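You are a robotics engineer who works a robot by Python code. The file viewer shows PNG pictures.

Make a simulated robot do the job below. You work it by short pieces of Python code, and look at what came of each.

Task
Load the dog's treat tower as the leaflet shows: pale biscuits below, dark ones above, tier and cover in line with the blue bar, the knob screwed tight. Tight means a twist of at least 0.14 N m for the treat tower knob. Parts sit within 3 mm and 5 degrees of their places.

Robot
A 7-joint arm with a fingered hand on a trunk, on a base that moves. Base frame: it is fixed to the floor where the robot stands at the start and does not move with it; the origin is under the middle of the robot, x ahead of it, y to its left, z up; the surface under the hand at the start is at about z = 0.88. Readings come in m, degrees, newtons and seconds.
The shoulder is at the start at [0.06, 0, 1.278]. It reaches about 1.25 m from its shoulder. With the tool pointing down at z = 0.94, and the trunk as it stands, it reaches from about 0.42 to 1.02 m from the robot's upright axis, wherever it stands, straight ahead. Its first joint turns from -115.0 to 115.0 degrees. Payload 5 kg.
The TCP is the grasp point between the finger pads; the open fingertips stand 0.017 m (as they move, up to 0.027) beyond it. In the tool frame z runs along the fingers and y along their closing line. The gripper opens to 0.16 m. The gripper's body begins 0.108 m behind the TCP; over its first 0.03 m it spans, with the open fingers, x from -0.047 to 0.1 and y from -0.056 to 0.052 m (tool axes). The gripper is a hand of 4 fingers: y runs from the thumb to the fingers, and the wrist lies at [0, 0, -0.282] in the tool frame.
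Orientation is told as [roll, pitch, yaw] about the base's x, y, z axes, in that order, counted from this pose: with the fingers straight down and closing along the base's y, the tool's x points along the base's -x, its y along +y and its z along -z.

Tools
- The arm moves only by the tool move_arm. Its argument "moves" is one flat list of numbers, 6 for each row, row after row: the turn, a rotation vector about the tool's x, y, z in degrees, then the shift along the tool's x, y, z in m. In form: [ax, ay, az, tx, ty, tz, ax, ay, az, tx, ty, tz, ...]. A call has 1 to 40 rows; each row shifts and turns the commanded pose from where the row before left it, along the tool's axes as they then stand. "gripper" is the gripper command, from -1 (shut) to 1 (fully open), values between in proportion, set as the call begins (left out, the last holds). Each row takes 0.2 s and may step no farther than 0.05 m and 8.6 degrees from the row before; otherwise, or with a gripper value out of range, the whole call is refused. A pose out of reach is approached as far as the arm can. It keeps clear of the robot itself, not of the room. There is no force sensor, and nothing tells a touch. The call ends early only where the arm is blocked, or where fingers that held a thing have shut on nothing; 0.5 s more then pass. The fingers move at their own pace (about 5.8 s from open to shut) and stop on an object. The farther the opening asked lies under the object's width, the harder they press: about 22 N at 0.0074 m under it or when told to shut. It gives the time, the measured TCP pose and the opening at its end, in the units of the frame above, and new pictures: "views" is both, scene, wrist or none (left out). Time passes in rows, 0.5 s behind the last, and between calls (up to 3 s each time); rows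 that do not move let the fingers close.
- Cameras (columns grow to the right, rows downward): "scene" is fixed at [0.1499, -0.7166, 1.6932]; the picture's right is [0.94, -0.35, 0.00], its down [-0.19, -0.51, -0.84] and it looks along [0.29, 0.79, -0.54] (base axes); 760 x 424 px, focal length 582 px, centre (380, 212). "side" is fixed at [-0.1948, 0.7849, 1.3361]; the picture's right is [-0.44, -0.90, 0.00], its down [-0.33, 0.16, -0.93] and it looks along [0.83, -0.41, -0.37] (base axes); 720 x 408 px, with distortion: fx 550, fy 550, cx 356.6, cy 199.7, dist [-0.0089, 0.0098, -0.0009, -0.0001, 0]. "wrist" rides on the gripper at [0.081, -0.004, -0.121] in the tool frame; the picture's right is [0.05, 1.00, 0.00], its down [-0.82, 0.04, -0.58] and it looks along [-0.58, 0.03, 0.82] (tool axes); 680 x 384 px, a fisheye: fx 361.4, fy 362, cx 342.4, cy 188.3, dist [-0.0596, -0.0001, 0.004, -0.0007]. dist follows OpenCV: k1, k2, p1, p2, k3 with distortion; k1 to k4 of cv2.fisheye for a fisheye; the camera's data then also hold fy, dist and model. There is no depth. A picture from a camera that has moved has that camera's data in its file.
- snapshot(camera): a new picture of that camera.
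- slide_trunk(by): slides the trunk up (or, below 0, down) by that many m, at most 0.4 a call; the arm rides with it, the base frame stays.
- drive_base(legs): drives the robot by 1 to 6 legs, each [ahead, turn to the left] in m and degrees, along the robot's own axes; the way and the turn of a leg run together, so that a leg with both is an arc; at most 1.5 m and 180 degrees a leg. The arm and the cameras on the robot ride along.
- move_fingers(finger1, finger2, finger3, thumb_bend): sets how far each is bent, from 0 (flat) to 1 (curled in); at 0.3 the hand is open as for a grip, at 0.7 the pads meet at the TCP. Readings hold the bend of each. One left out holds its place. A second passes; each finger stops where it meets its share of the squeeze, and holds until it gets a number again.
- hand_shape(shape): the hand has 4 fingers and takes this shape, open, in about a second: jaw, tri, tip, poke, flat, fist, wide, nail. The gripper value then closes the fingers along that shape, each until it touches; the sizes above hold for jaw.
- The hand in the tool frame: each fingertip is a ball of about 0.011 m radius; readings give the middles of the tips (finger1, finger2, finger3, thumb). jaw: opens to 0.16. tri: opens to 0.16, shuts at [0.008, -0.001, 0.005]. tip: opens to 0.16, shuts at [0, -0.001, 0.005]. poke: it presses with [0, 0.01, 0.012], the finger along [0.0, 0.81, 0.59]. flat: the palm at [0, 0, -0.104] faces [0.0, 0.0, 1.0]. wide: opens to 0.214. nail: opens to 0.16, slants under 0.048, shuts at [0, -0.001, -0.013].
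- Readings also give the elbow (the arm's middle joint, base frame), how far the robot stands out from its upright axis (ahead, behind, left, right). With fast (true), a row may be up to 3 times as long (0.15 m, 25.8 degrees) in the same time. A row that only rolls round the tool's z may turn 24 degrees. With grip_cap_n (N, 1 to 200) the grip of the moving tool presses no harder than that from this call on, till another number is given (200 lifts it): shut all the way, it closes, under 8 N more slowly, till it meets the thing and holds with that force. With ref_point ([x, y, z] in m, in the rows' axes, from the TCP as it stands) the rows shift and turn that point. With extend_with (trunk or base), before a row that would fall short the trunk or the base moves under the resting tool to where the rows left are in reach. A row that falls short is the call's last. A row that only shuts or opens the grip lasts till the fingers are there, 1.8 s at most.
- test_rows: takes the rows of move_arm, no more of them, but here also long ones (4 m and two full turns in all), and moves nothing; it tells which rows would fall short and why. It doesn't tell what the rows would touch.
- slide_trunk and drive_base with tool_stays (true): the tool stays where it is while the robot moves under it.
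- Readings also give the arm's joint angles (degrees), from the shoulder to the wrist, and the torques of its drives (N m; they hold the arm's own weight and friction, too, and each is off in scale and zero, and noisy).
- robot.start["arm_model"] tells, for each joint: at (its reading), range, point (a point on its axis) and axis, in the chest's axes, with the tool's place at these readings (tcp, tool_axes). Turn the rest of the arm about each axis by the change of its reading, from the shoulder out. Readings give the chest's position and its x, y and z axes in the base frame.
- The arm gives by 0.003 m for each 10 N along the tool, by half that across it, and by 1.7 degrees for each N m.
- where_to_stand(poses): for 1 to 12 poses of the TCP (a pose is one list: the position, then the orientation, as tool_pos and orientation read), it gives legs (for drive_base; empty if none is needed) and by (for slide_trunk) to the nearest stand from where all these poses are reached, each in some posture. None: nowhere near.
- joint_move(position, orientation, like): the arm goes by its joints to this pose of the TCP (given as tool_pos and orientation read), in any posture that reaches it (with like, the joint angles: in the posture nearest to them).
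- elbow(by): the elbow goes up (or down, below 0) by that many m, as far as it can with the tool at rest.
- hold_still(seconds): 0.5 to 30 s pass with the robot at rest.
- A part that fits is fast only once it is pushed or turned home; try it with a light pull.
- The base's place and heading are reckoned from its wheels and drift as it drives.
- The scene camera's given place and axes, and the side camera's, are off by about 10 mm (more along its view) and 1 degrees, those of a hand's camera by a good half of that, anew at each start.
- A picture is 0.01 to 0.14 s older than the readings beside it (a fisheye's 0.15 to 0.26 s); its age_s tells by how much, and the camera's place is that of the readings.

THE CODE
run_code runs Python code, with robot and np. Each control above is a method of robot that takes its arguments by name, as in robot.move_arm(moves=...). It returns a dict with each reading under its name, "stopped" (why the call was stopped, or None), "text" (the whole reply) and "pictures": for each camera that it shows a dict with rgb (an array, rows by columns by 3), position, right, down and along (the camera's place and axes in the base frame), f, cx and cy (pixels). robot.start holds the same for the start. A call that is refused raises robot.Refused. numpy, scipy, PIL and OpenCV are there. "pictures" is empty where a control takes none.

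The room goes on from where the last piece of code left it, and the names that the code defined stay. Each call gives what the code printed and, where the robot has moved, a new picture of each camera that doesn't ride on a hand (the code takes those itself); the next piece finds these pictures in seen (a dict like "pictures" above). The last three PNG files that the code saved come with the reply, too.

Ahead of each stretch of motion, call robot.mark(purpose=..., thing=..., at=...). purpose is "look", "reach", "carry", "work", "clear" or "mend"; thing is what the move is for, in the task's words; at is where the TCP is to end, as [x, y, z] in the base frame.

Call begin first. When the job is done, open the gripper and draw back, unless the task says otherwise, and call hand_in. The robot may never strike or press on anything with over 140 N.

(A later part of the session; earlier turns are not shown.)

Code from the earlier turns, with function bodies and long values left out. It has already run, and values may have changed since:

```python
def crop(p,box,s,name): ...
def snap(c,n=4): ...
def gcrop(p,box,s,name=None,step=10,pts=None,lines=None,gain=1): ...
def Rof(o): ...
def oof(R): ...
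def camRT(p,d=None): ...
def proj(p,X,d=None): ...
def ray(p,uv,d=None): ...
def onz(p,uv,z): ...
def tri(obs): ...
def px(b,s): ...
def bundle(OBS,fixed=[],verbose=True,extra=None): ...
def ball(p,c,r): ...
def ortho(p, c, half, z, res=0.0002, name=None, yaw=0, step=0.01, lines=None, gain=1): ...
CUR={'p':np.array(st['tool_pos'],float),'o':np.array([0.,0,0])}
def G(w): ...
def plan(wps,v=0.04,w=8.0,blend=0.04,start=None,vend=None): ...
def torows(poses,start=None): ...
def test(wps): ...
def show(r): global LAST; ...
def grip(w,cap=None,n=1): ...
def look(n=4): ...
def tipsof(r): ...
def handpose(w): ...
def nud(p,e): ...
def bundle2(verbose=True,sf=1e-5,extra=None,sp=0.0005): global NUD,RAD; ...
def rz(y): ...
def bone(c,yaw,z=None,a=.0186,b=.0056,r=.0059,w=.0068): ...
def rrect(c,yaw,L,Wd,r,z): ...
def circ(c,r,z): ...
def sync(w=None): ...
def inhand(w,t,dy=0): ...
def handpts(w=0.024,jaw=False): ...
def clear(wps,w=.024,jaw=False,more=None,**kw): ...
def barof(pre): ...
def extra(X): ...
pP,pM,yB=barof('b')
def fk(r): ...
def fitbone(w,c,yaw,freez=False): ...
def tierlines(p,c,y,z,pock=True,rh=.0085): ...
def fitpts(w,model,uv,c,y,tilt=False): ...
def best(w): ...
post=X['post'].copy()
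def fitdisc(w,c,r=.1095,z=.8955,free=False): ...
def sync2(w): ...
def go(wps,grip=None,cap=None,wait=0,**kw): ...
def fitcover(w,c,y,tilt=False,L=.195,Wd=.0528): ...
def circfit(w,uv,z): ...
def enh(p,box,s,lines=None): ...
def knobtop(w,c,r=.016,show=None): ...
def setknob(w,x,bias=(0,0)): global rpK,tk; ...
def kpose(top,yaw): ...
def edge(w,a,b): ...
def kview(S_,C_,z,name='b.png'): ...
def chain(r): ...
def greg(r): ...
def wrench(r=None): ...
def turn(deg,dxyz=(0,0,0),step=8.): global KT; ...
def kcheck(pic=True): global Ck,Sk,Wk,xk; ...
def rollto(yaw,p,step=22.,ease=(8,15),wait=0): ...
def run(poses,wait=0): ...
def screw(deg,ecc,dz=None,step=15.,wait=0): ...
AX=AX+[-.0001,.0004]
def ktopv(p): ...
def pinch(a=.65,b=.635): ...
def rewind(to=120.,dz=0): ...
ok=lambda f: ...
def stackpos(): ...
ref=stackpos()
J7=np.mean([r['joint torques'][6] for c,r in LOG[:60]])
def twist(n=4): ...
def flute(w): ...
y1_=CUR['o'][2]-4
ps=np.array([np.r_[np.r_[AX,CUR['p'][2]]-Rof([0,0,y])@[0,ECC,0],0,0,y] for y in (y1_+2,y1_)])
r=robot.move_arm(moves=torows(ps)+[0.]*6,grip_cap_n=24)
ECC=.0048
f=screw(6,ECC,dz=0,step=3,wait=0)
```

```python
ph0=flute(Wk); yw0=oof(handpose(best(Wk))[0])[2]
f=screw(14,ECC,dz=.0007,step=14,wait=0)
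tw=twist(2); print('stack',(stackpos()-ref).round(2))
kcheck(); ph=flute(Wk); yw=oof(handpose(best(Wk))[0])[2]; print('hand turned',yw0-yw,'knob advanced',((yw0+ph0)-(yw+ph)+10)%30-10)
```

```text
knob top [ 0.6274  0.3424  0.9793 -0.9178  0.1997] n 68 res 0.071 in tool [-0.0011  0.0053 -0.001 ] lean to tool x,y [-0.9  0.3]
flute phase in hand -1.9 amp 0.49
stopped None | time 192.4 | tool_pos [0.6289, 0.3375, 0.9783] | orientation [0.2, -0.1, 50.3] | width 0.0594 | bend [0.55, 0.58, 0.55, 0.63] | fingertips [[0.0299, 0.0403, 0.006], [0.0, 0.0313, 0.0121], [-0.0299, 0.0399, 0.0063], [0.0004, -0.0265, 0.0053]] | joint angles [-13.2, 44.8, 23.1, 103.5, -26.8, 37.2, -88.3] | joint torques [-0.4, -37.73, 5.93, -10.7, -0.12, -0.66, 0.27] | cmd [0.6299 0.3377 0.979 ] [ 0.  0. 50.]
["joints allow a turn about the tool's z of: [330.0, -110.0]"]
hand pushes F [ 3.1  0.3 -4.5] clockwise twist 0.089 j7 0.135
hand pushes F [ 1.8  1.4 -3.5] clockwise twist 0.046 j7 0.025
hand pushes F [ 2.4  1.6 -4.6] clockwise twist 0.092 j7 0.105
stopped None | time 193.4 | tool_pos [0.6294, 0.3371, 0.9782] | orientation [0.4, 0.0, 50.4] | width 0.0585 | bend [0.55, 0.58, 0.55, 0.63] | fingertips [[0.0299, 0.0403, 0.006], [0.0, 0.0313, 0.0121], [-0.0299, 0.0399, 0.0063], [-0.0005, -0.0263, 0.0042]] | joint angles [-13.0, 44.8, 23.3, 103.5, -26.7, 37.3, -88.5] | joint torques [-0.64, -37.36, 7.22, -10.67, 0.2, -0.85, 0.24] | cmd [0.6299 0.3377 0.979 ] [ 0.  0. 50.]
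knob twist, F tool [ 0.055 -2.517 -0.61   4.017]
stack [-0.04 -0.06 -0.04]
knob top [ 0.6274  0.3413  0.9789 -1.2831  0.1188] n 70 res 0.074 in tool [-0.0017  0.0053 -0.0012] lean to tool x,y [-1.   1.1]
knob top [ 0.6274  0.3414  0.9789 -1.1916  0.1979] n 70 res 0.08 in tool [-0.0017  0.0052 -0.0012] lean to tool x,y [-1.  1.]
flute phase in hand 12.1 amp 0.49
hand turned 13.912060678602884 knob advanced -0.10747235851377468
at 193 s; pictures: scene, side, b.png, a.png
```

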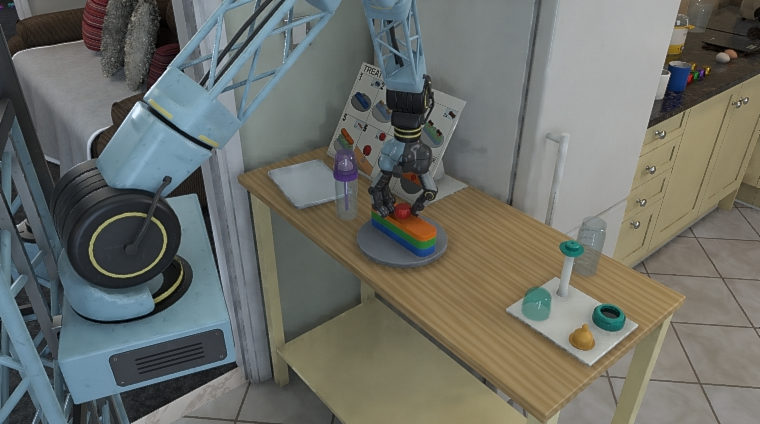

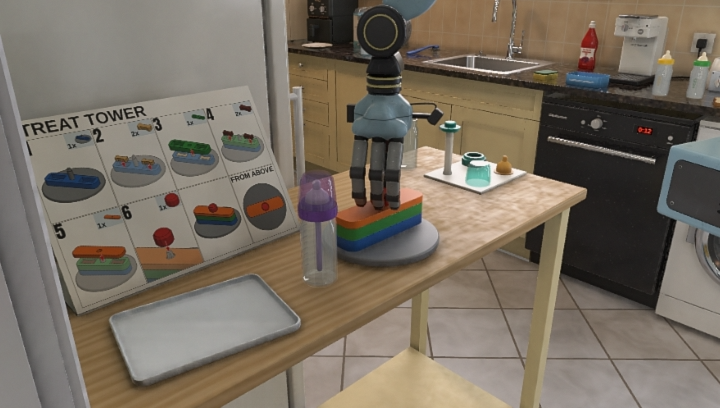

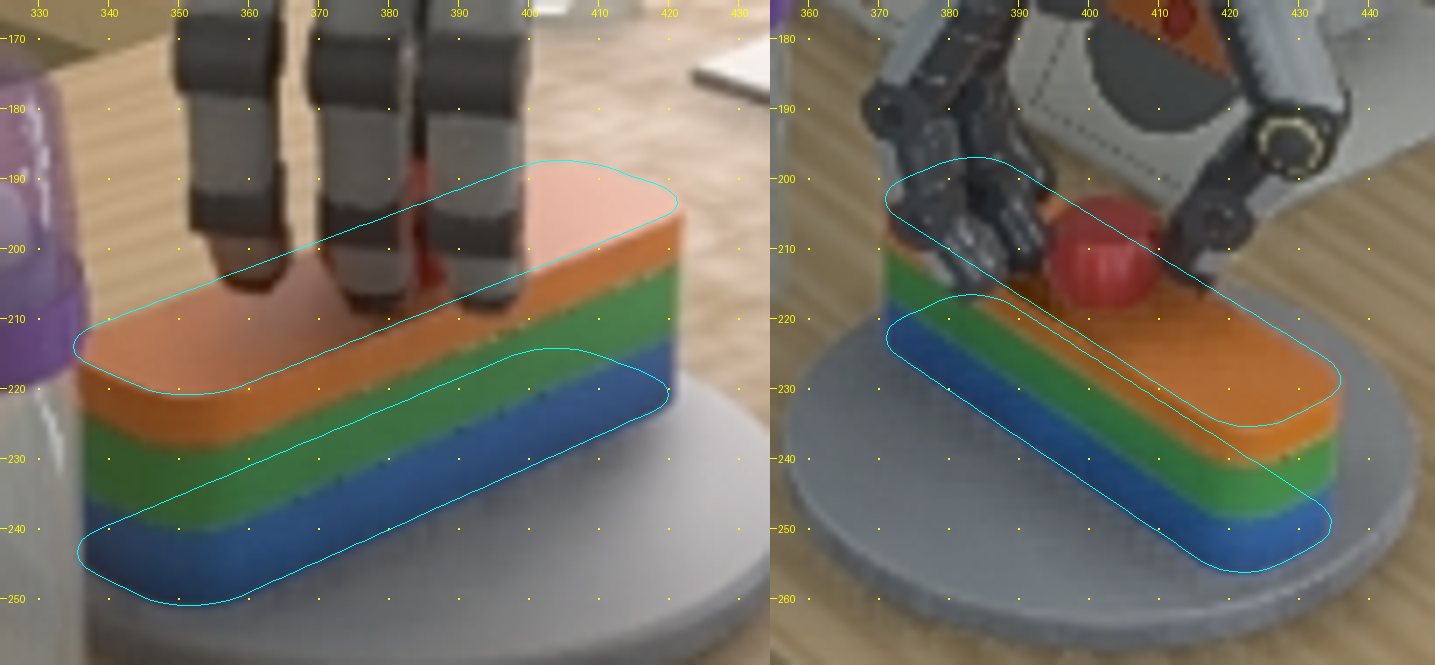

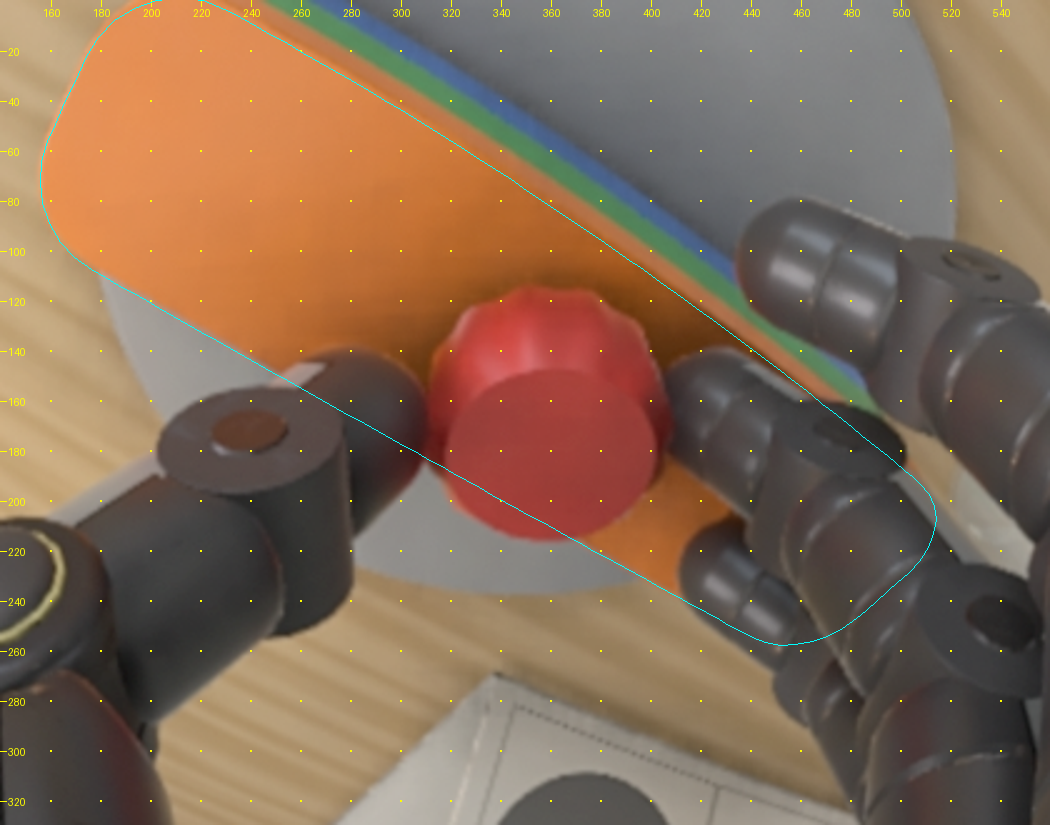

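```python
robot.mark(purpose='reach',thing='treat tower knob',at=[AX[0],AX[1],.975])
show(robot.move_fingers(finger2=.53,thumb_bend=.54))
ft=np.array(LAST['fingertips']); f=wrench()
assert ft[1,1]>.036 and ft[3,1]<-.034
run(rollto(114,np.r_[AX,.984],step=20,ease=(10,)))
show(robot.hand_shape(shape='tip'))
go([(np.r_[AX,.9755],114)],v=.0006,grip=.052,cap=20,wait=4)
kcheck(); ph0=flute(Wk); yw0=oof(handpose(best(Wk))[0])[2]; print('knob world phase',(yw0+ph0)%30,'before',(yw+ph)%30,'stack',(stackpos()-ref).round(2))
```

```text
stopped None | time 194.7 | tool_pos [0.6306, 0.3379, 0.9784] | orientation [0.2, -0.1, 50.2] | width 0.0749 | bend [0.55, 0.54, 0.55, 0.54] | fingertips [[0.0299, 0.0403, 0.006], [-0.0002, 0.0393, 0.0119], [-0.0299, 0.0399, 0.0063], [0.0005, -0.044, 0.0038]] | joint angles [-13.3, 44.8, 23.1, 103.5, -26.8, 37.1, -88.1] | joint torques [-0.42, -38.59, 6.01, -9.19, 0.05, -0.23, 0.14] | cmd [0.6299 0.3377 0.979 ] [ 0.  0. 50.]
hand pushes F [ 1.1 -0.6 -3. ] clockwise twist -0.015 j7 0.005
Traceback (most recent call last):
  File "code79", line 6, in <module>
    run(rollto(114,np.r_[AX,.984],step=20,ease=(10,)))
    ~~~^^^^^^^^^^^^^^^^^^^^^^^^^^^^^^^^^^^^^^^^^^^^^^^
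  File "code65", line 13, in run
    r=robot.move_arm(moves=torows(poses)+[0.]*6*wait)
Refused: row 2 steps farther than a row can; nothing moved
at 195 s; pictures: scene, side
```

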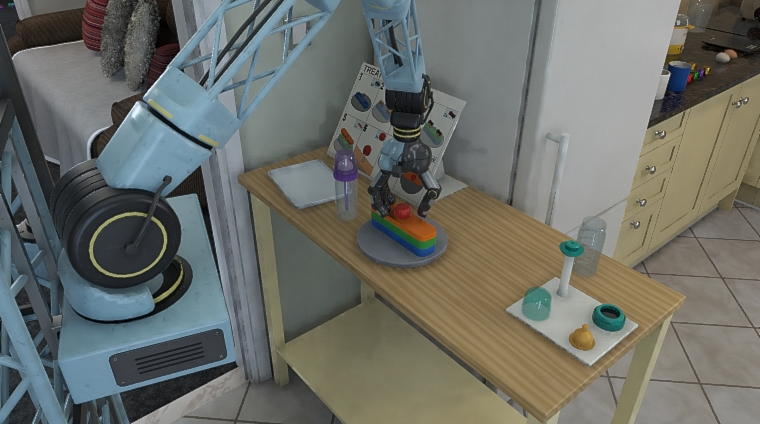

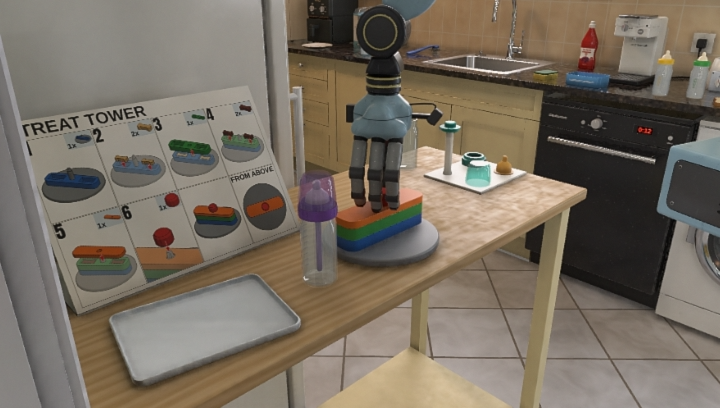

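```python
print('stack',(stackpos()-ref).round(2))
p=CUR['p']; ps=[np.r_[p[:2],.983,0,0,50],np.r_[AX,.987,0,0,52]]+[np.r_[AX,.987,0,0,y] for y in (64,84,104,114)]
run(np.array(ps)); print('stack',(stackpos()-ref).round(2))
show(robot.hand_shape(shape='tip'))
go([(np.r_[AX,.976],114)],v=.0006,grip=.05,cap=20,wait=1)
kcheck(); ph0=flute(Wk); yw0=oof(handpose(best(Wk))[0])[2]; print('knob world phase',(yw0+ph0)%30,'before',(yw+ph)%30,'stack',(stackpos()-ref).round(2))
```

```text
stack [-0.16 -0.04 -0.01]
stopped None | time 196.8 | tool_pos [0.6261, 0.3408, 0.9864] | orientation [-0.1, 0.2, 114.0] | width 0.0756 | bend [0.55, 0.53, 0.55, 0.54] | fingertips [[0.0299, 0.0403, 0.006], [0.0002, 0.045, 0.0067], [-0.0299, 0.0399, 0.0063], [-0.0001, -0.0453, 0.0038]] | joint angles [-3.2, 48.5, 38.1, 103.7, -42.8, 43.2, -139.5] | joint torques [-0.64, -39.99, 10.68, -9.48, 0.33, -0.19, 0.11] | cmd [0.6262 0.3408 0.987 ] [  0.   0. 114.]
["joints allow a turn about the tool's z of: [360.0, -50.0]"]
hand pushes F [0.  0.  0.7] clockwise twist 0.002 j7 -0.024
stack [-0.11 -0.04 -0.01]
stopped None | time 197.7 | tool_pos [0.6261, 0.3408, 0.9865] | orientation [-0.1, 0.2, 114.0] | width 0.1599 | bend [0.05, 0.3, 0.08, 0.31] | fingertips [[0.0301, 0.1214, -0.0124], [0.0006, 0.0902, 0.0067], [-0.03, 0.1182, -0.0087], [-0.0004, -0.0904, 0.0053]] | joint angles [-3.2, 48.5, 38.1, 103.7, -42.7, 43.3, -139.4] | joint torques [-1.0, -39.07, 10.56, -9.59, 0.3, -0.15, 0.18] | cmd [0.6262 0.3408 0.987 ] [  0.   0. 114.]
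stopped None | time 204.5 | tool_pos [0.6269, 0.3404, 0.9757] | orientation [-0.1, 0.2, 114.0] | width 0.0506 | bend [0.01, 0.58, 0.02, 0.57] | fingertips [[0.0304, 0.1251, -0.0147], [-0.0006, 0.0346, 0.0063], [-0.0305, 0.1232, -0.0132], [0.0, -0.0387, 0.0043]] | joint angles [-3.7, 49.3, 37.5, 103.6, -43.4, 42.5, -139.0] | joint torques [-0.73, -39.02, 11.08, -8.93, 0.41, -0.03, 0.2] | cmd [0.6262 0.3408 0.976 ] [  0.   0. 114.]
knob top [ 0.6219  0.3394  0.9763  2.4172 -3.4197] n 36 res 0.283 in tool [-0.0011  0.006  -0.0014] lean to tool x,y [1. 4.]
knob top [  0.6284   0.3333   0.9879  -1.2913 -14.6178] n 48 res 0.163 in tool [ 0.0072  0.0026 -0.013 ] lean to tool x,y [-6.9 12.6]
flute phase in hand -4.8 amp 0.15
knob world phase 19.275755253823405 before 2.519191502954776 stack [-0.13 -0.1  -0.  ]
at 205 s; pictures: scene, side, b.png, a.png
```

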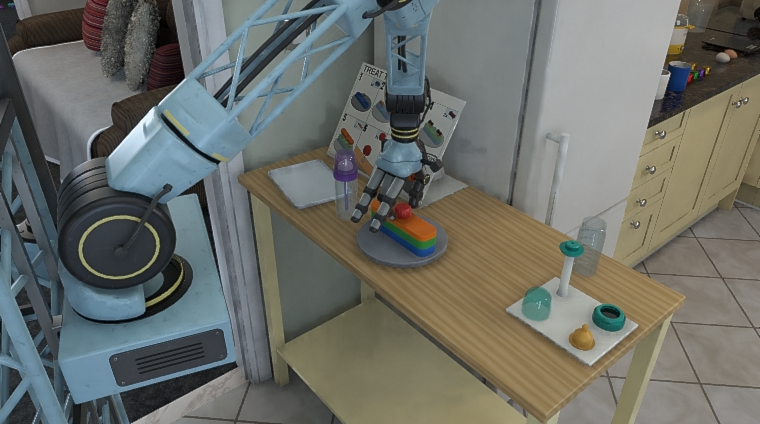

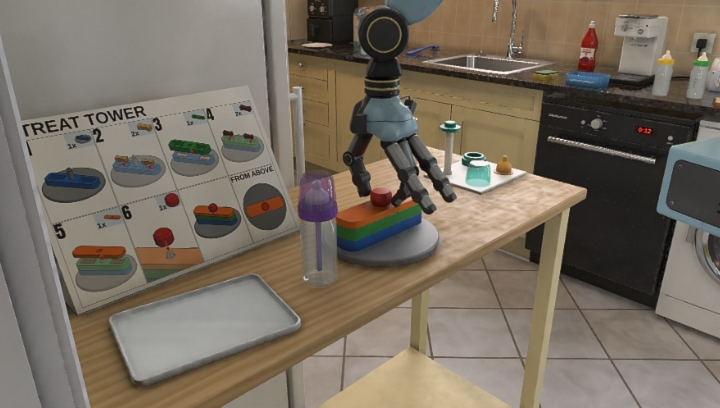

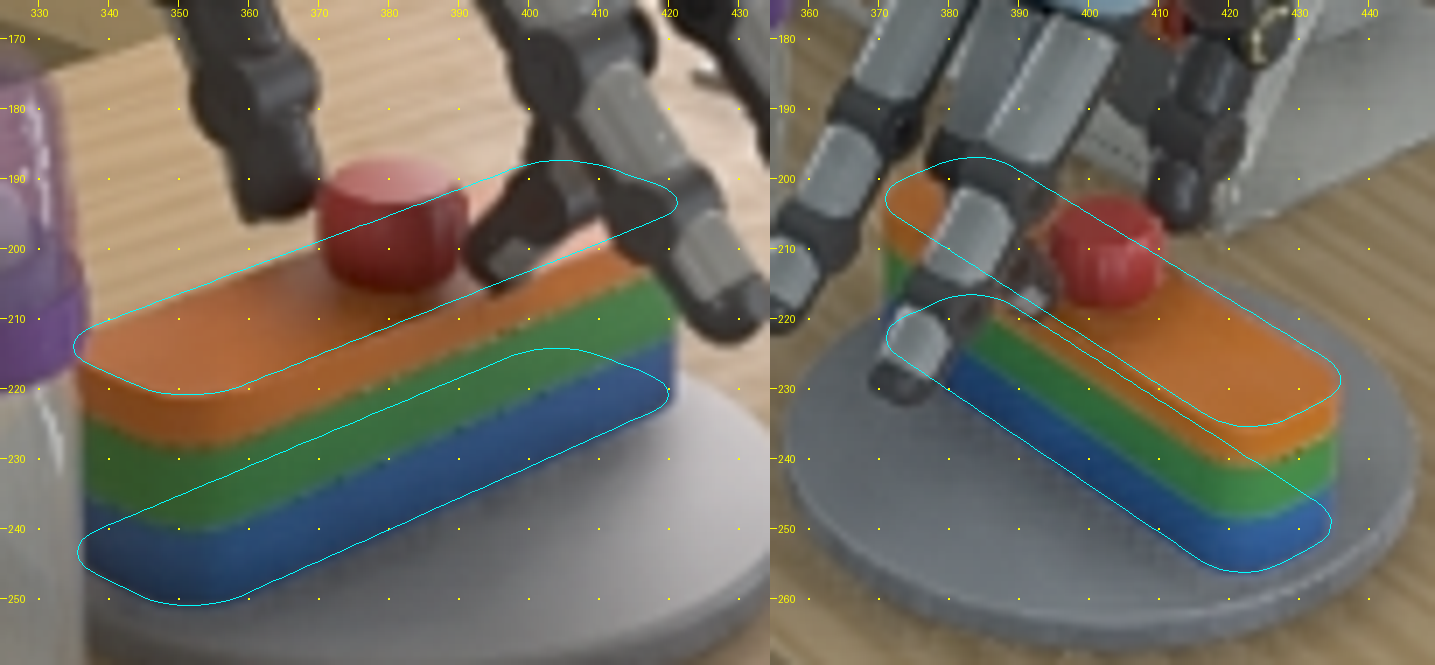

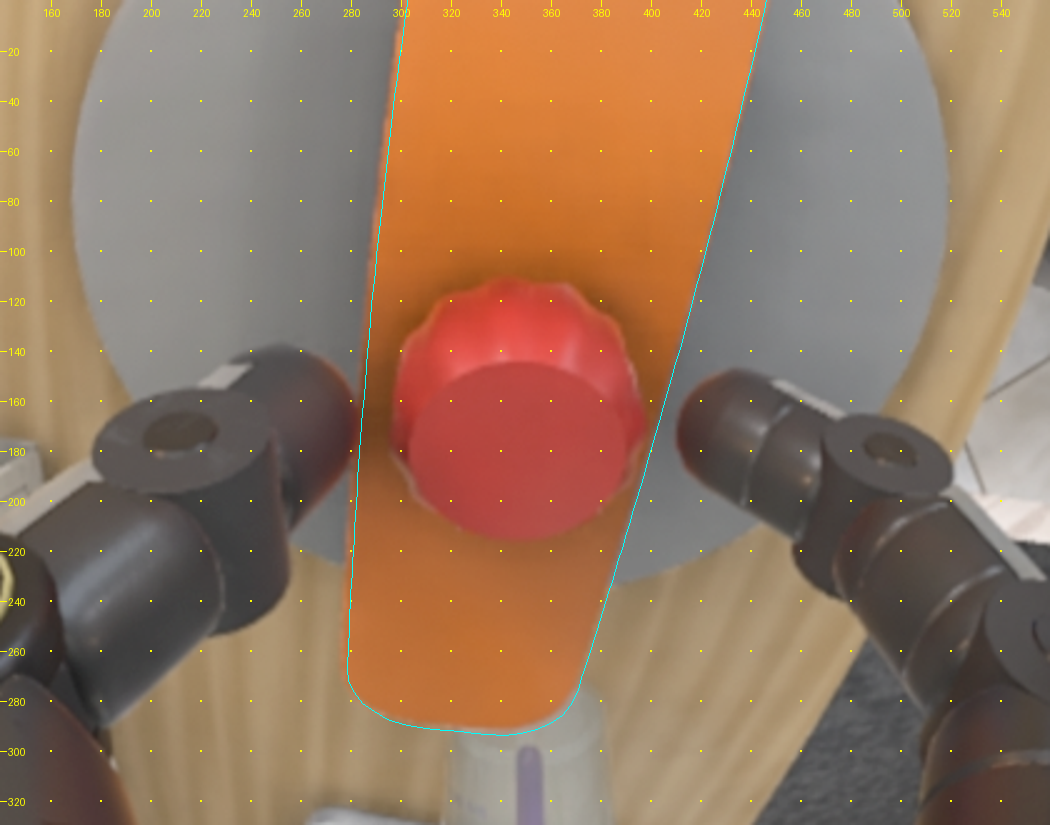

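```python
import inspect
print(CUR, ECC)
w,sd,sc=look()
from PIL import Image
Image.fromarray(w['rgb']).save('w.png'); Image.fromarray(sd['rgb']).save('sd.png'); Image.fromarray(sc['rgb']).save('sc.png')
```

```text
{'p': array([0.6262, 0.3408, 0.976 ]), 'o': array([  0.,   0., 114.])} 0.0048
at 205 s; pictures: w.png, sd.png, sc.png
```

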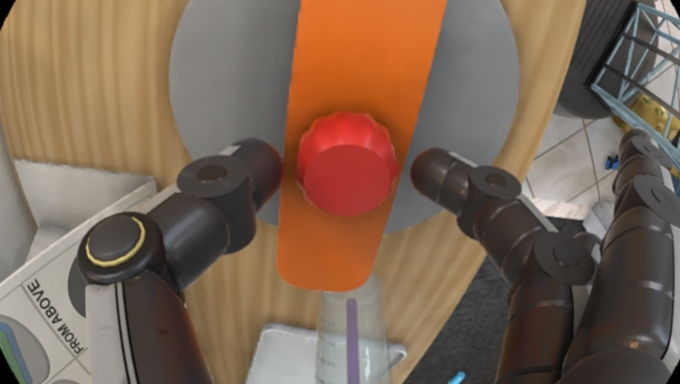

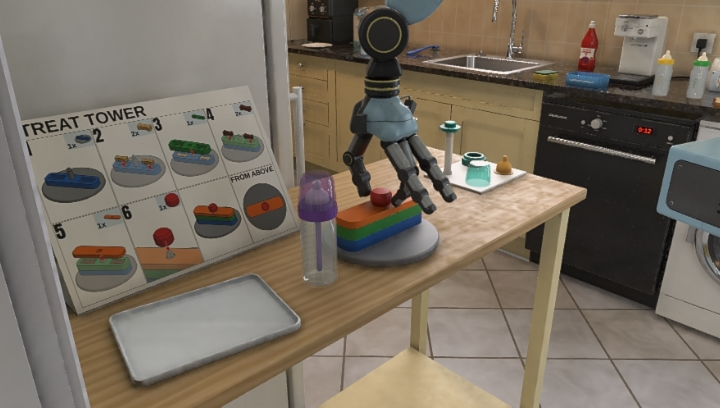

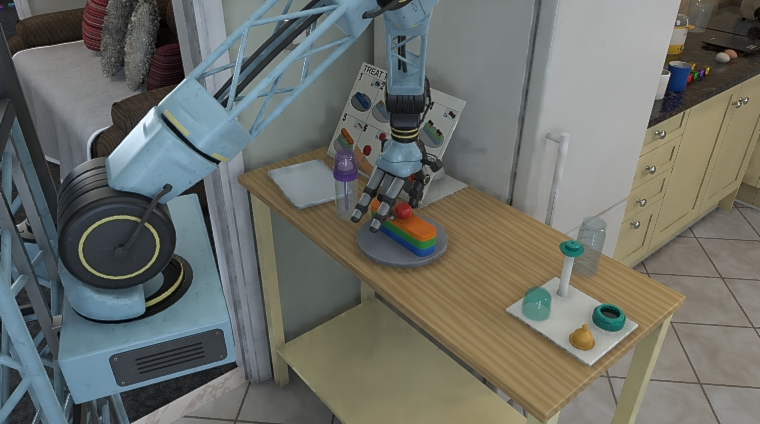

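```python
ECC=0.0
src=inspect.getsource(kcheck).replace('[-.0006,.0053,-.0021]','[0,.0005,-.003]'); exec(src)
src=inspect.getsource(flute).replace('[0,.0035,-.002]','[0,.0005,-.003]'); exec(src)
ph0=flute(w); print(J7)
wrench()
robot.mark(purpose='work',thing='treat tower knob',at=[0.6262,0.3408,0.976])
r=grip(0,cap=20); print(r['text'])
wrench()
kcheck(); flute(Wk); print(stackpos()-ref)
```

```text
knob top [ 0.6281  0.3403  0.9787 -0.8296 -0.3442] n 72 res 0.062 in tool [ 0.0006  0.     -0.0038] lean to tool x,y [-0.7 -0.1]
flute phase in hand 8.3 amp 0.55
0.13333333333333333
hand pushes F [-0.5  0.  -0.2] clockwise twist 0.068 j7 0.066
stopped None | time 206.0 | tool_pos [0.6268, 0.3406, 0.9754] | orientation [-0.1, 0.2, 114.0] | width 0.0359 | bend [0.12, 0.62, 0.14, 0.61] | fingertips [[0.0298, 0.1134, -0.0049], [-0.0003, 0.027, 0.0057], [-0.0299, 0.11, -0.0038], [0.0, -0.0291, 0.004]] | joint angles [-3.7, 49.3, 37.4, 103.6, -43.4, 42.5, -139.0] | joint torques [-1.11, -40.02, 11.05, -9.19, 0.34, 0.28, 0.06] | cmd [0.6262 0.3408 0.976 ] [  0.   0. 114.]
time: 206.0
tool_pos: [0.6268, 0.3406, 0.9754]
orientation: [-0.1, 0.2, 114.0]
width: 0.0359
shape: tip
bend: [0.12, 0.62, 0.14, 0.61]
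fingertips: [[0.0298, 0.1134, -0.0049], [-0.0003, 0.027, 0.0057], [-0.0299, 0.11, -0.0038], [0.0, -0.0291, 0.004]]
joint angles: [-3.7, 49.3, 37.4, 103.6, -43.4, 42.5, -139.0]
joint torques: [-1.11, -40.02, 11.05, -9.19, 0.34, 0.28, 0.06]
elbow: [0.4585, 0.053, 1.5757]
joints allow a turn about the tool's z of: [360.0, -50.0]
trunk travel left (down, up): [-0.633, 0.357]
robot x, y, heading: [-0.0032, -0.0012, 0.1]
stands out: [0.709, 0.31, 0.41, 0.35]
chest position: [0.0014, 0.0005, 1.2767]
chest axes: [[1.0, 0.0, -0.0002], [0.0, 1.0, -0.0002], [0.0002, 0.0002, 1.0]]
hand pushes F [-1.1 -0.8  1.9] clockwise twist -0.073 j7 -0.074
knob top [ 0.6274  0.3402  0.979  -0.7928 -0.5673] n 70 res 0.07 in tool [ 0.0003  0.0007 -0.0044] lean to tool x,y [-0.7  0.1]
knob top [ 0.6274  0.3402  0.979  -0.7928 -0.5673] n 70 res 0.07 in tool [ 0.0003  0.0007 -0.0044] lean to tool x,y [-0.7  0.1]
flute phase in hand 8.2 amp 0.54
[-0.14173829 -0.04374179 -0.01638074]
at 206 s; pictures: scene, side, b.png, a.png
```

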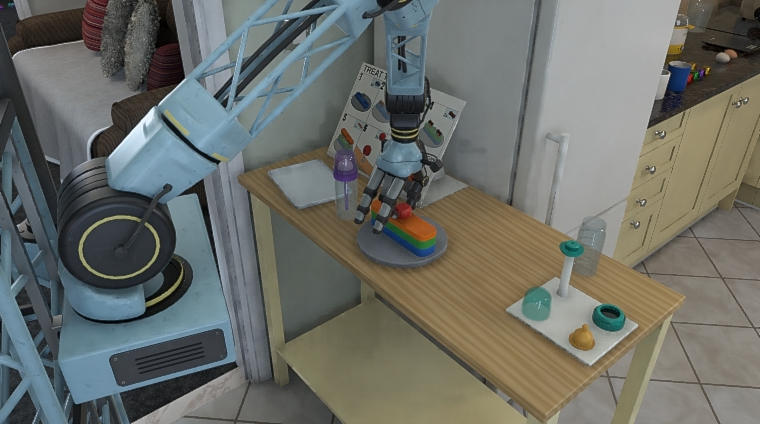

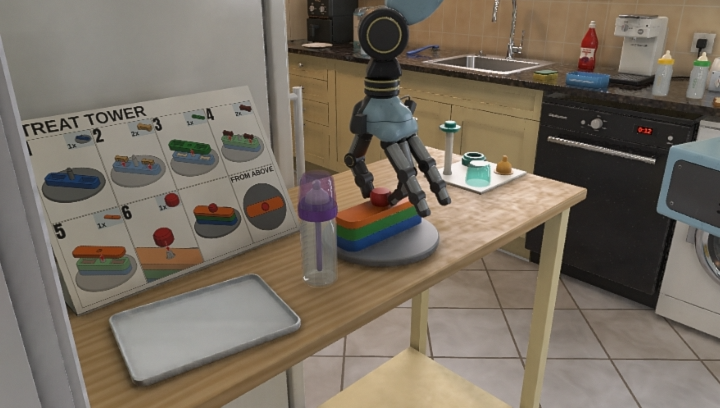

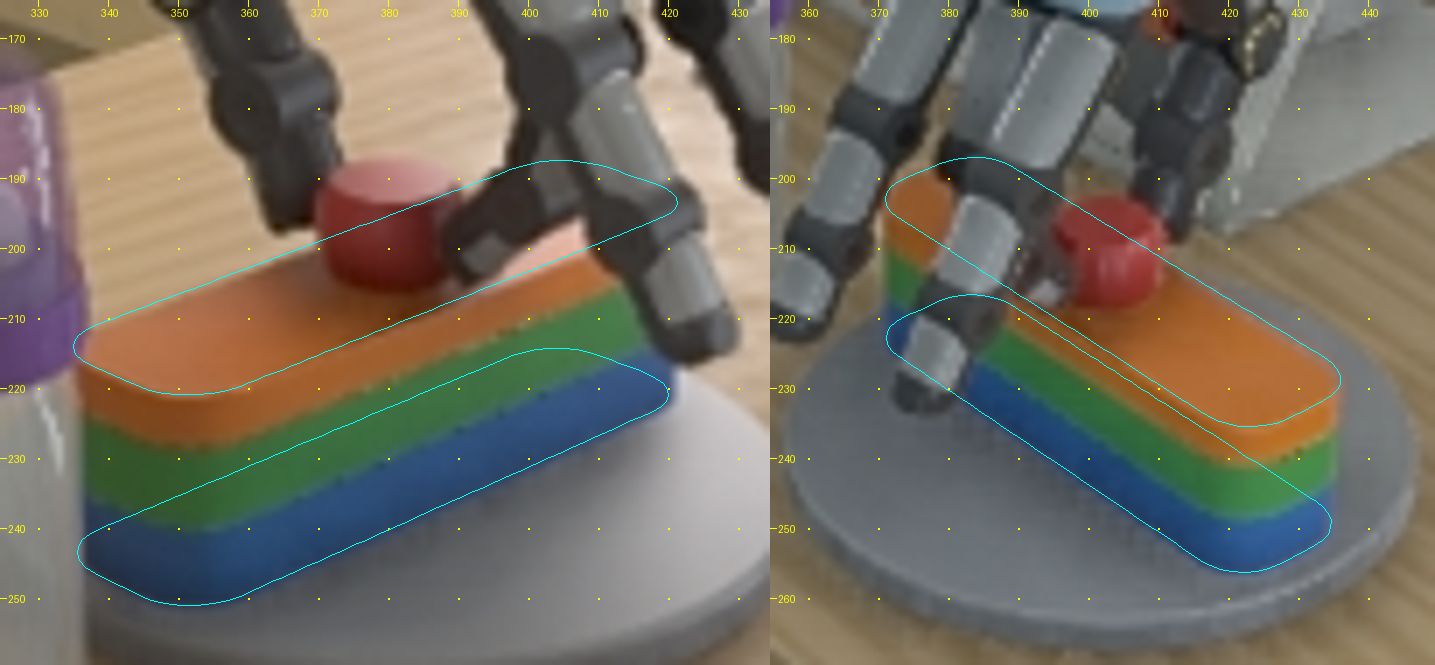

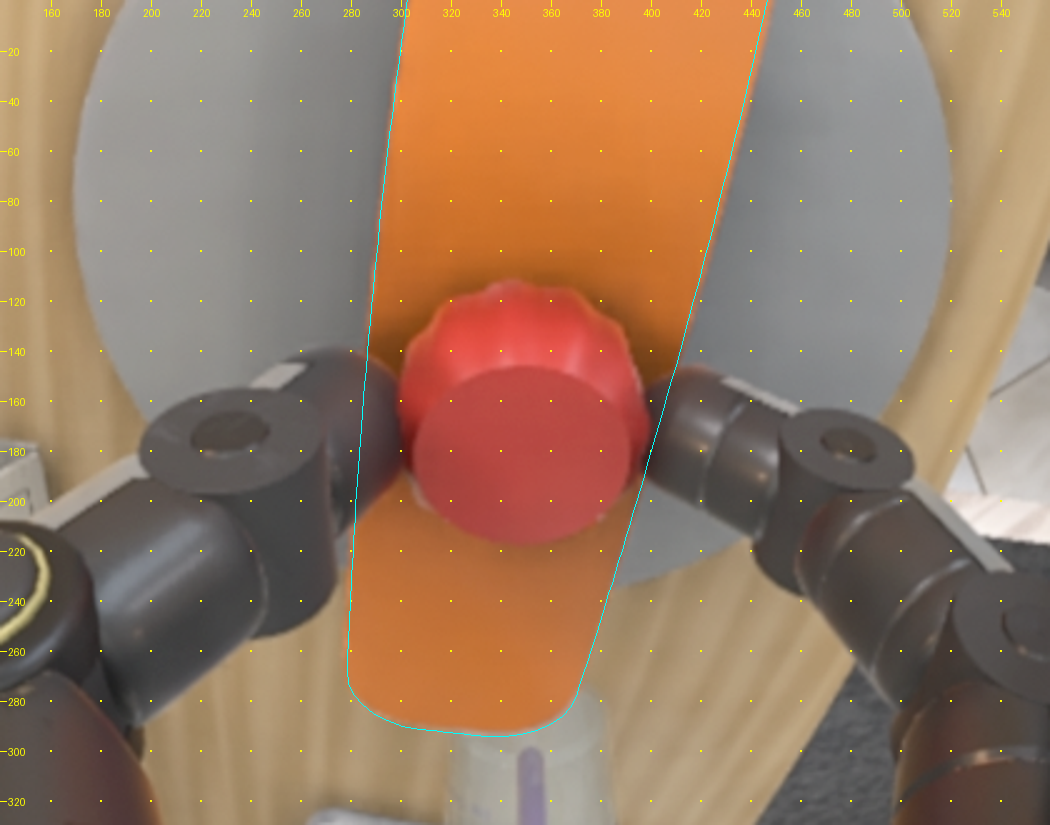

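```python
screw(6,ECC,dz=0,step=2.,wait=1)
twist(4)
kcheck(); flute(Wk); print(stackpos()-ref)
```

```text
stopped None | time 207.0 | tool_pos [0.6282, 0.3416, 0.9751] | orientation [0.0, 0.1, 108.6] | width 0.0352 | bend [0.27, 0.62, 0.26, 0.61] | fingertips [[0.0299, 0.0948, 0.004], [-0.0003, 0.027, 0.0057], [-0.0304, 0.0959, 0.0048], [0.0, -0.0301, 0.004]] | joint angles [-4.4, 48.9, 36.4, 103.7, -42.1, 41.9, -134.5] | joint torques [0.16, -39.05, 10.3, -8.55, 0.68, 0.78, 0.3] | cmd [0.6262 0.3408 0.976 ] [  0.   0. 108.]
["joints allow a turn about the tool's z of: [360.0, -50.0]"]
hand pushes F [-2.3 -2.1  1.7] clockwise twist 0.19 j7 0.165
hand pushes F [-1.4 -2.6  1.4] clockwise twist 0.231 j7 0.225
hand pushes F [-1.6 -2.6  1.5] clockwise twist 0.276 j7 0.255
hand pushes F [-2.2 -2.5  1.7] clockwise twist 0.248 j7 0.225
hand pushes F [-2.5 -2.7  1.6] clockwise twist 0.171 j7 0.155
stopped None | time 209.1 | tool_pos [0.6283, 0.3415, 0.9751] | orientation [0.1, 0.0, 108.5] | width 0.0352 | bend [0.27, 0.62, 0.26, 0.61] | fingertips [[0.0301, 0.0947, 0.0034], [-0.0003, 0.027, 0.0057], [-0.03, 0.095, 0.0047], [0.0, -0.0301, 0.004]] | joint angles [-4.3, 48.9, 36.4, 103.6, -42.0, 41.9, -134.5] | joint torques [0.16, -39.62, 9.66, -7.89, 0.63, 0.89, 0.29] | cmd [0.6262 0.3408 0.976 ] [  0.   0. 108.]
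knob twist, F tool [ 0.217  1.88   2.633 -1.553]
knob top [ 0.6272  0.3409  0.9791 -0.26   -0.5064] n 70 res 0.039 in tool [ 0.      0.0003 -0.0039] lean to tool x,y [-0.4  0.5]
knob top [ 0.6272  0.3409  0.9791 -0.26   -0.5064] n 70 res 0.039 in tool [ 0.      0.0003 -0.0039] lean to tool x,y [-0.4  0.5]
flute phase in hand 10.8 amp 0.55
[-0.14427634 -0.06089786 -0.01673979]
at 209 s; pictures: scene, side, b.png, a.png
```

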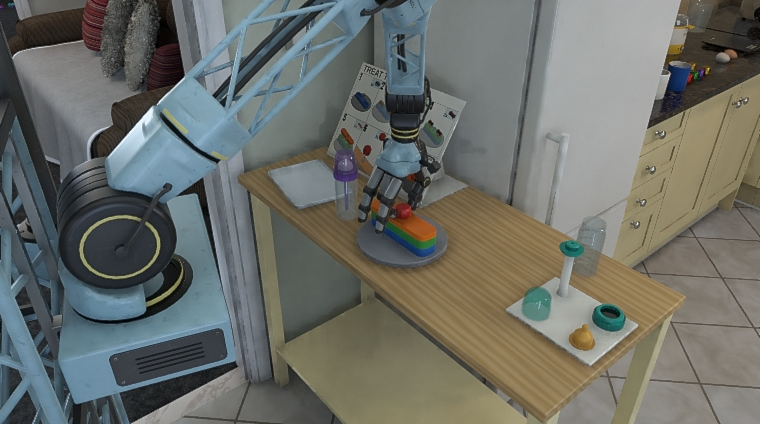

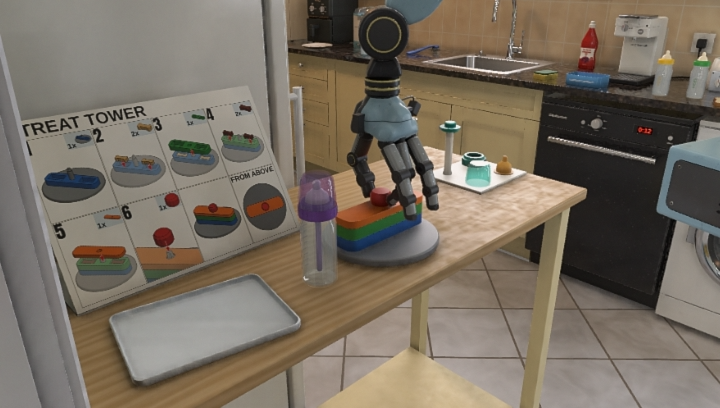

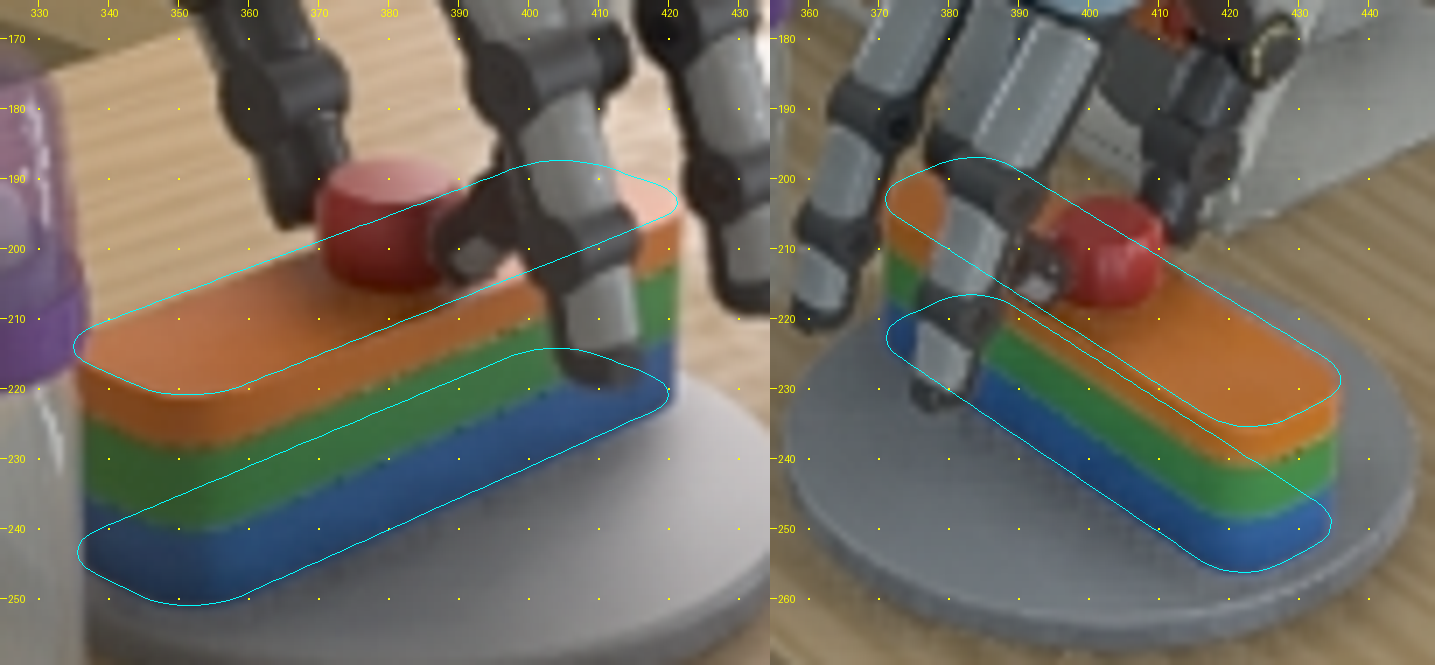

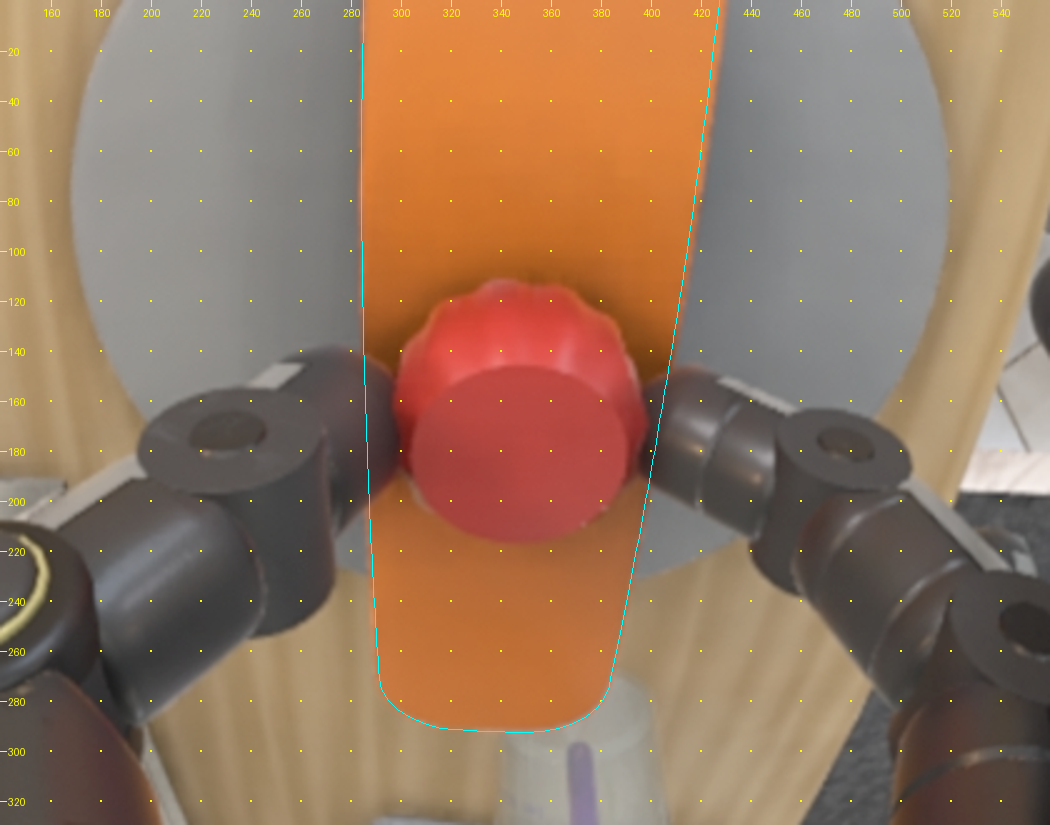

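```python
screw(5,ECC,dz=0,step=2.,wait=1)
twist(4)
kcheck(); flute(Wk); print(stackpos()-ref)
```

```text
stopped None | time 209.9 | tool_pos [0.6265, 0.3426, 0.9756] | orientation [-0.1, -0.1, 103.9] | width 0.0351 | bend [0.27, 0.62, 0.26, 0.61] | fingertips [[0.0301, 0.0947, 0.0034], [-0.0003, 0.027, 0.0057], [-0.03, 0.095, 0.0047], [0.0, -0.0301, 0.004]] | joint angles [-5.0, 48.5, 35.4, 103.8, -41.1, 41.2, -130.6] | joint torques [1.74, -40.04, 7.87, -8.2, 0.55, 1.22, 0.52] | cmd [0.6262 0.3408 0.976 ] [  0.   0. 103.]
["joints allow a turn about the tool's z of: [360.0, -60.0]"]
hand pushes F [-1.6 -4.5  1.9] clockwise twist 0.412 j7 0.385
hand pushes F [-1.4 -4.1  2.1] clockwise twist 0.304 j7 0.285
hand pushes F [-0.9 -4.4  2.4] clockwise twist 0.309 j7 0.305
hand pushes F [-0.8 -4.4  1.5] clockwise twist 0.359 j7 0.335
hand pushes F [-1.  -4.7  1.4] clockwise twist 0.3 j7 0.285
stopped None | time 211.9 | tool_pos [0.6265, 0.3427, 0.9756] | orientation [-0.1, 0.0, 103.9] | width 0.0351 | bend [0.27, 0.62, 0.26, 0.61] | fingertips [[0.0301, 0.0947, 0.0034], [-0.0003, 0.027, 0.0057], [-0.03, 0.095, 0.0047], [0.0, -0.0301, 0.004]] | joint angles [-5.0, 48.5, 35.4, 103.8, -41.0, 41.2, -130.5] | joint torques [2.08, -39.75, 7.82, -8.34, 0.31, 1.22, 0.42] | cmd [0.6262 0.3408 0.976 ] [  0.   0. 103.]
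knob twist, F tool [ 0.304  4.049  1.992 -1.851]
knob top [ 0.6268  0.3404  0.9791 -0.9111 -0.289 ] n 71 res 0.039 in tool [ 0.0014  0.0003 -0.0043] lean to tool x,y [-1. -0.]
knob top [ 0.6268  0.3404  0.9791 -0.9111 -0.289 ] n 71 res 0.039 in tool [ 0.0014  0.0003 -0.0043] lean to tool x,y [-1. -0.]
flute phase in hand -14.7 amp 0.55
[-0.13386777 -0.01672719 -0.02150065]
at 212 s; pictures: scene, side, b.png, a.png
```

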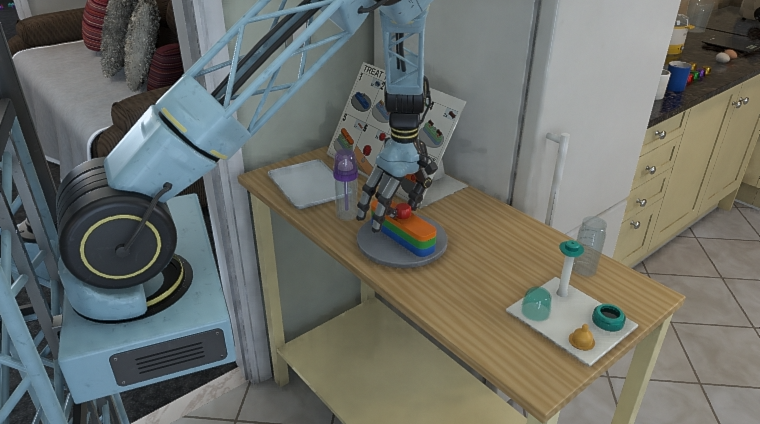

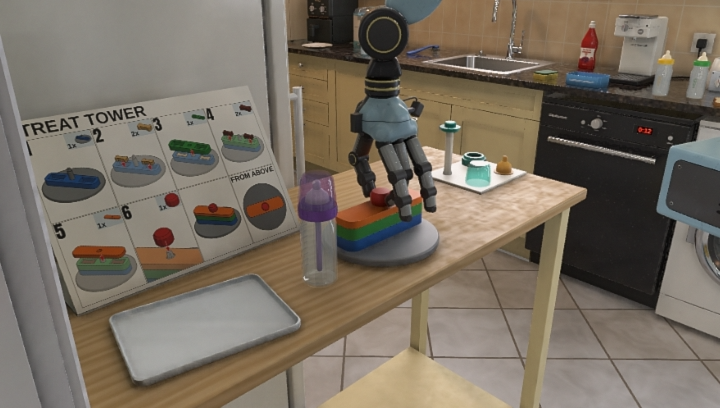

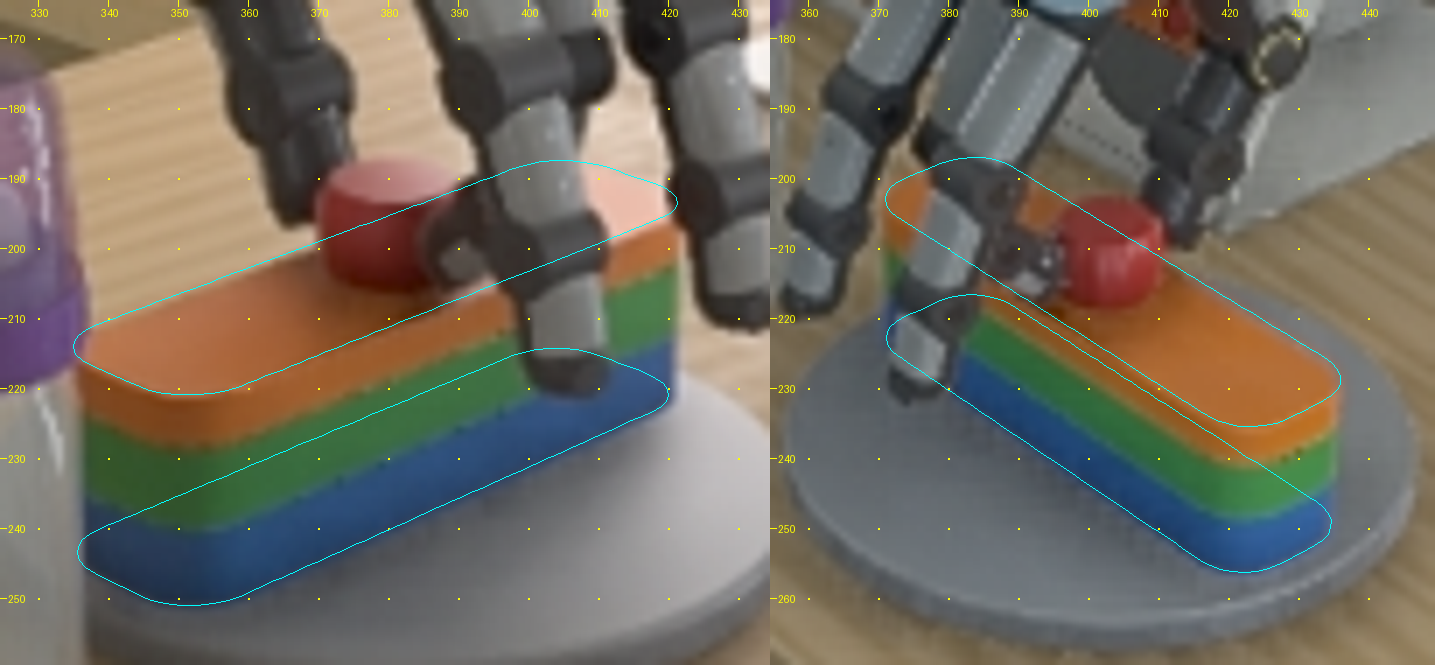

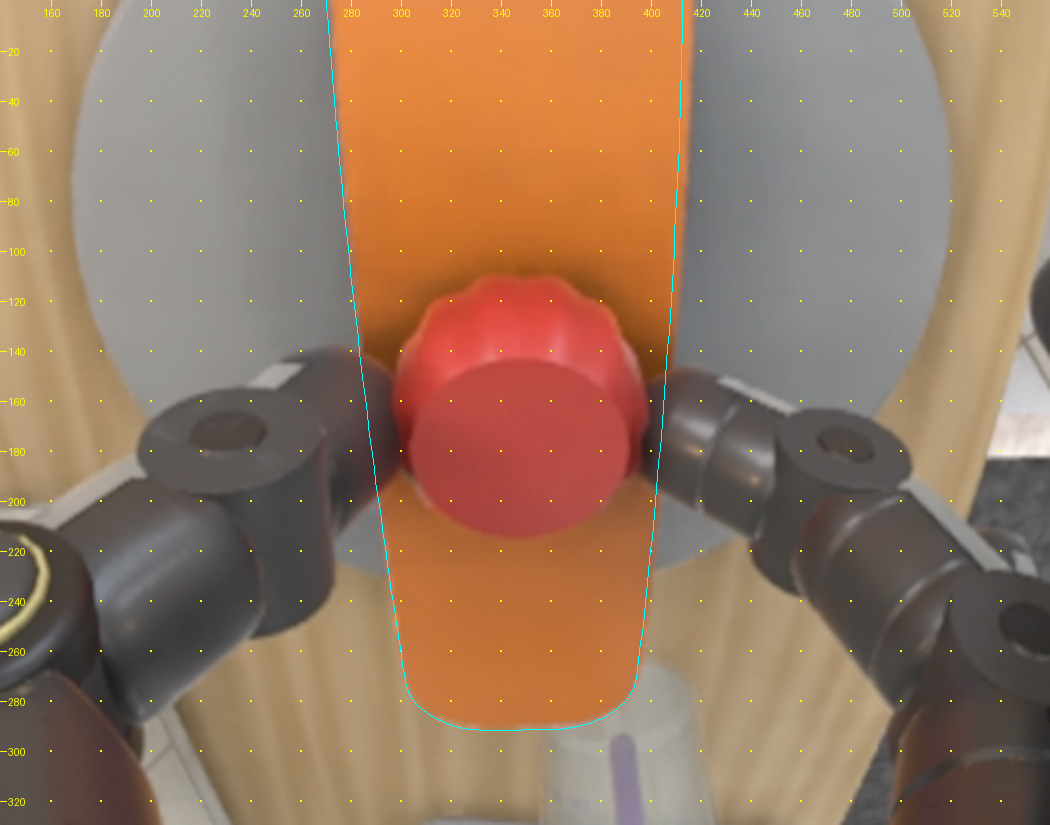

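```python
wps=[([0.6262,0.3408,1.04],103),([0.62,0.30,1.16],103)]
print(clear(wps,w=.16))
robot.mark(purpose='clear',thing='treat tower knob',at=[0.62,0.30,1.16])
r=grip(0.062)
assert r['width']>0.05
wrench()
w1=look(3)[0]; flute(w1)
go(wps,grip=0.16,wait=4)
w,sd,sc=look(4)
print(stackpos()-ref)
L=lambda p:[proj(p,rrect(post,yB,.195,.0528,.018,z)) for z in (.9535,.8955)]
Image.fromarray(np.hstack([np.array(gcrop(p,b,7,gain=1.3,lines=L(p))) for p,b in [(sd,(325,165,435,260)),(sc,(355,175,450,270))]])).save('b.png')
Image.fromarray(w['rgb']).resize((1360,768),Image.LANCZOS).save('a.png')
```

```text
7 rows {}
0.097
stopped None | time 213.6 | tool_pos [0.6264, 0.3411, 0.975] | orientation [-0.1, 0.0, 103.3] | width 0.0618 | bend [0.03, 0.55, 0.03, 0.55] | fingertips [[0.0302, 0.1229, -0.0139], [0.0004, 0.0408, 0.0061], [-0.0301, 0.1229, -0.0143], [-0.0003, -0.0443, 0.0041]] | joint angles [-5.1, 48.4, 35.3, 103.8, -40.9, 41.2, -130.0] | joint torques [-1.02, -39.85, 9.84, -8.92, 0.28, -0.1, 0.09] | cmd [0.6262 0.3408 0.976 ] [  0.   0. 103.]
hand pushes F [-0.2 -0.1 -0.1] clockwise twist -0.039 j7 -0.044
knob top [ 0.6267  0.3421  0.9785 -0.1296  0.2014] n 71 res 0.041 in tool [-0.0008 -0.0004 -0.0032] lean to tool x,y [-0.1 -0.3]
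flute phase in hand -14.2 amp 0.53
stopped None | time 215.8 | tool_pos [0.6196, 0.3007, 1.1584] | orientation [-0.1, 0.0, 103.3] | width 0.1599 | bend [0.02, 0.3, 0.02, 0.3] | fingertips [[0.0295, 0.1239, -0.015], [0.0, 0.0909, 0.0062], [-0.0303, 0.1234, -0.0148], [0.0005, -0.0926, 0.0039]] | joint angles [6.5, 33.5, 46.4, 104.6, -29.4, 54.5, -140.6] | joint torques [-1.31, -32.11, 9.49, -12.23, 0.25, 0.05, 0.16] | cmd [0.62 0.3  1.16] [  0.   0. 103.]
[-0.12712946 -0.02912768 -0.02847726]
at 216 s; pictures: scene, side, b.png, a.png
```

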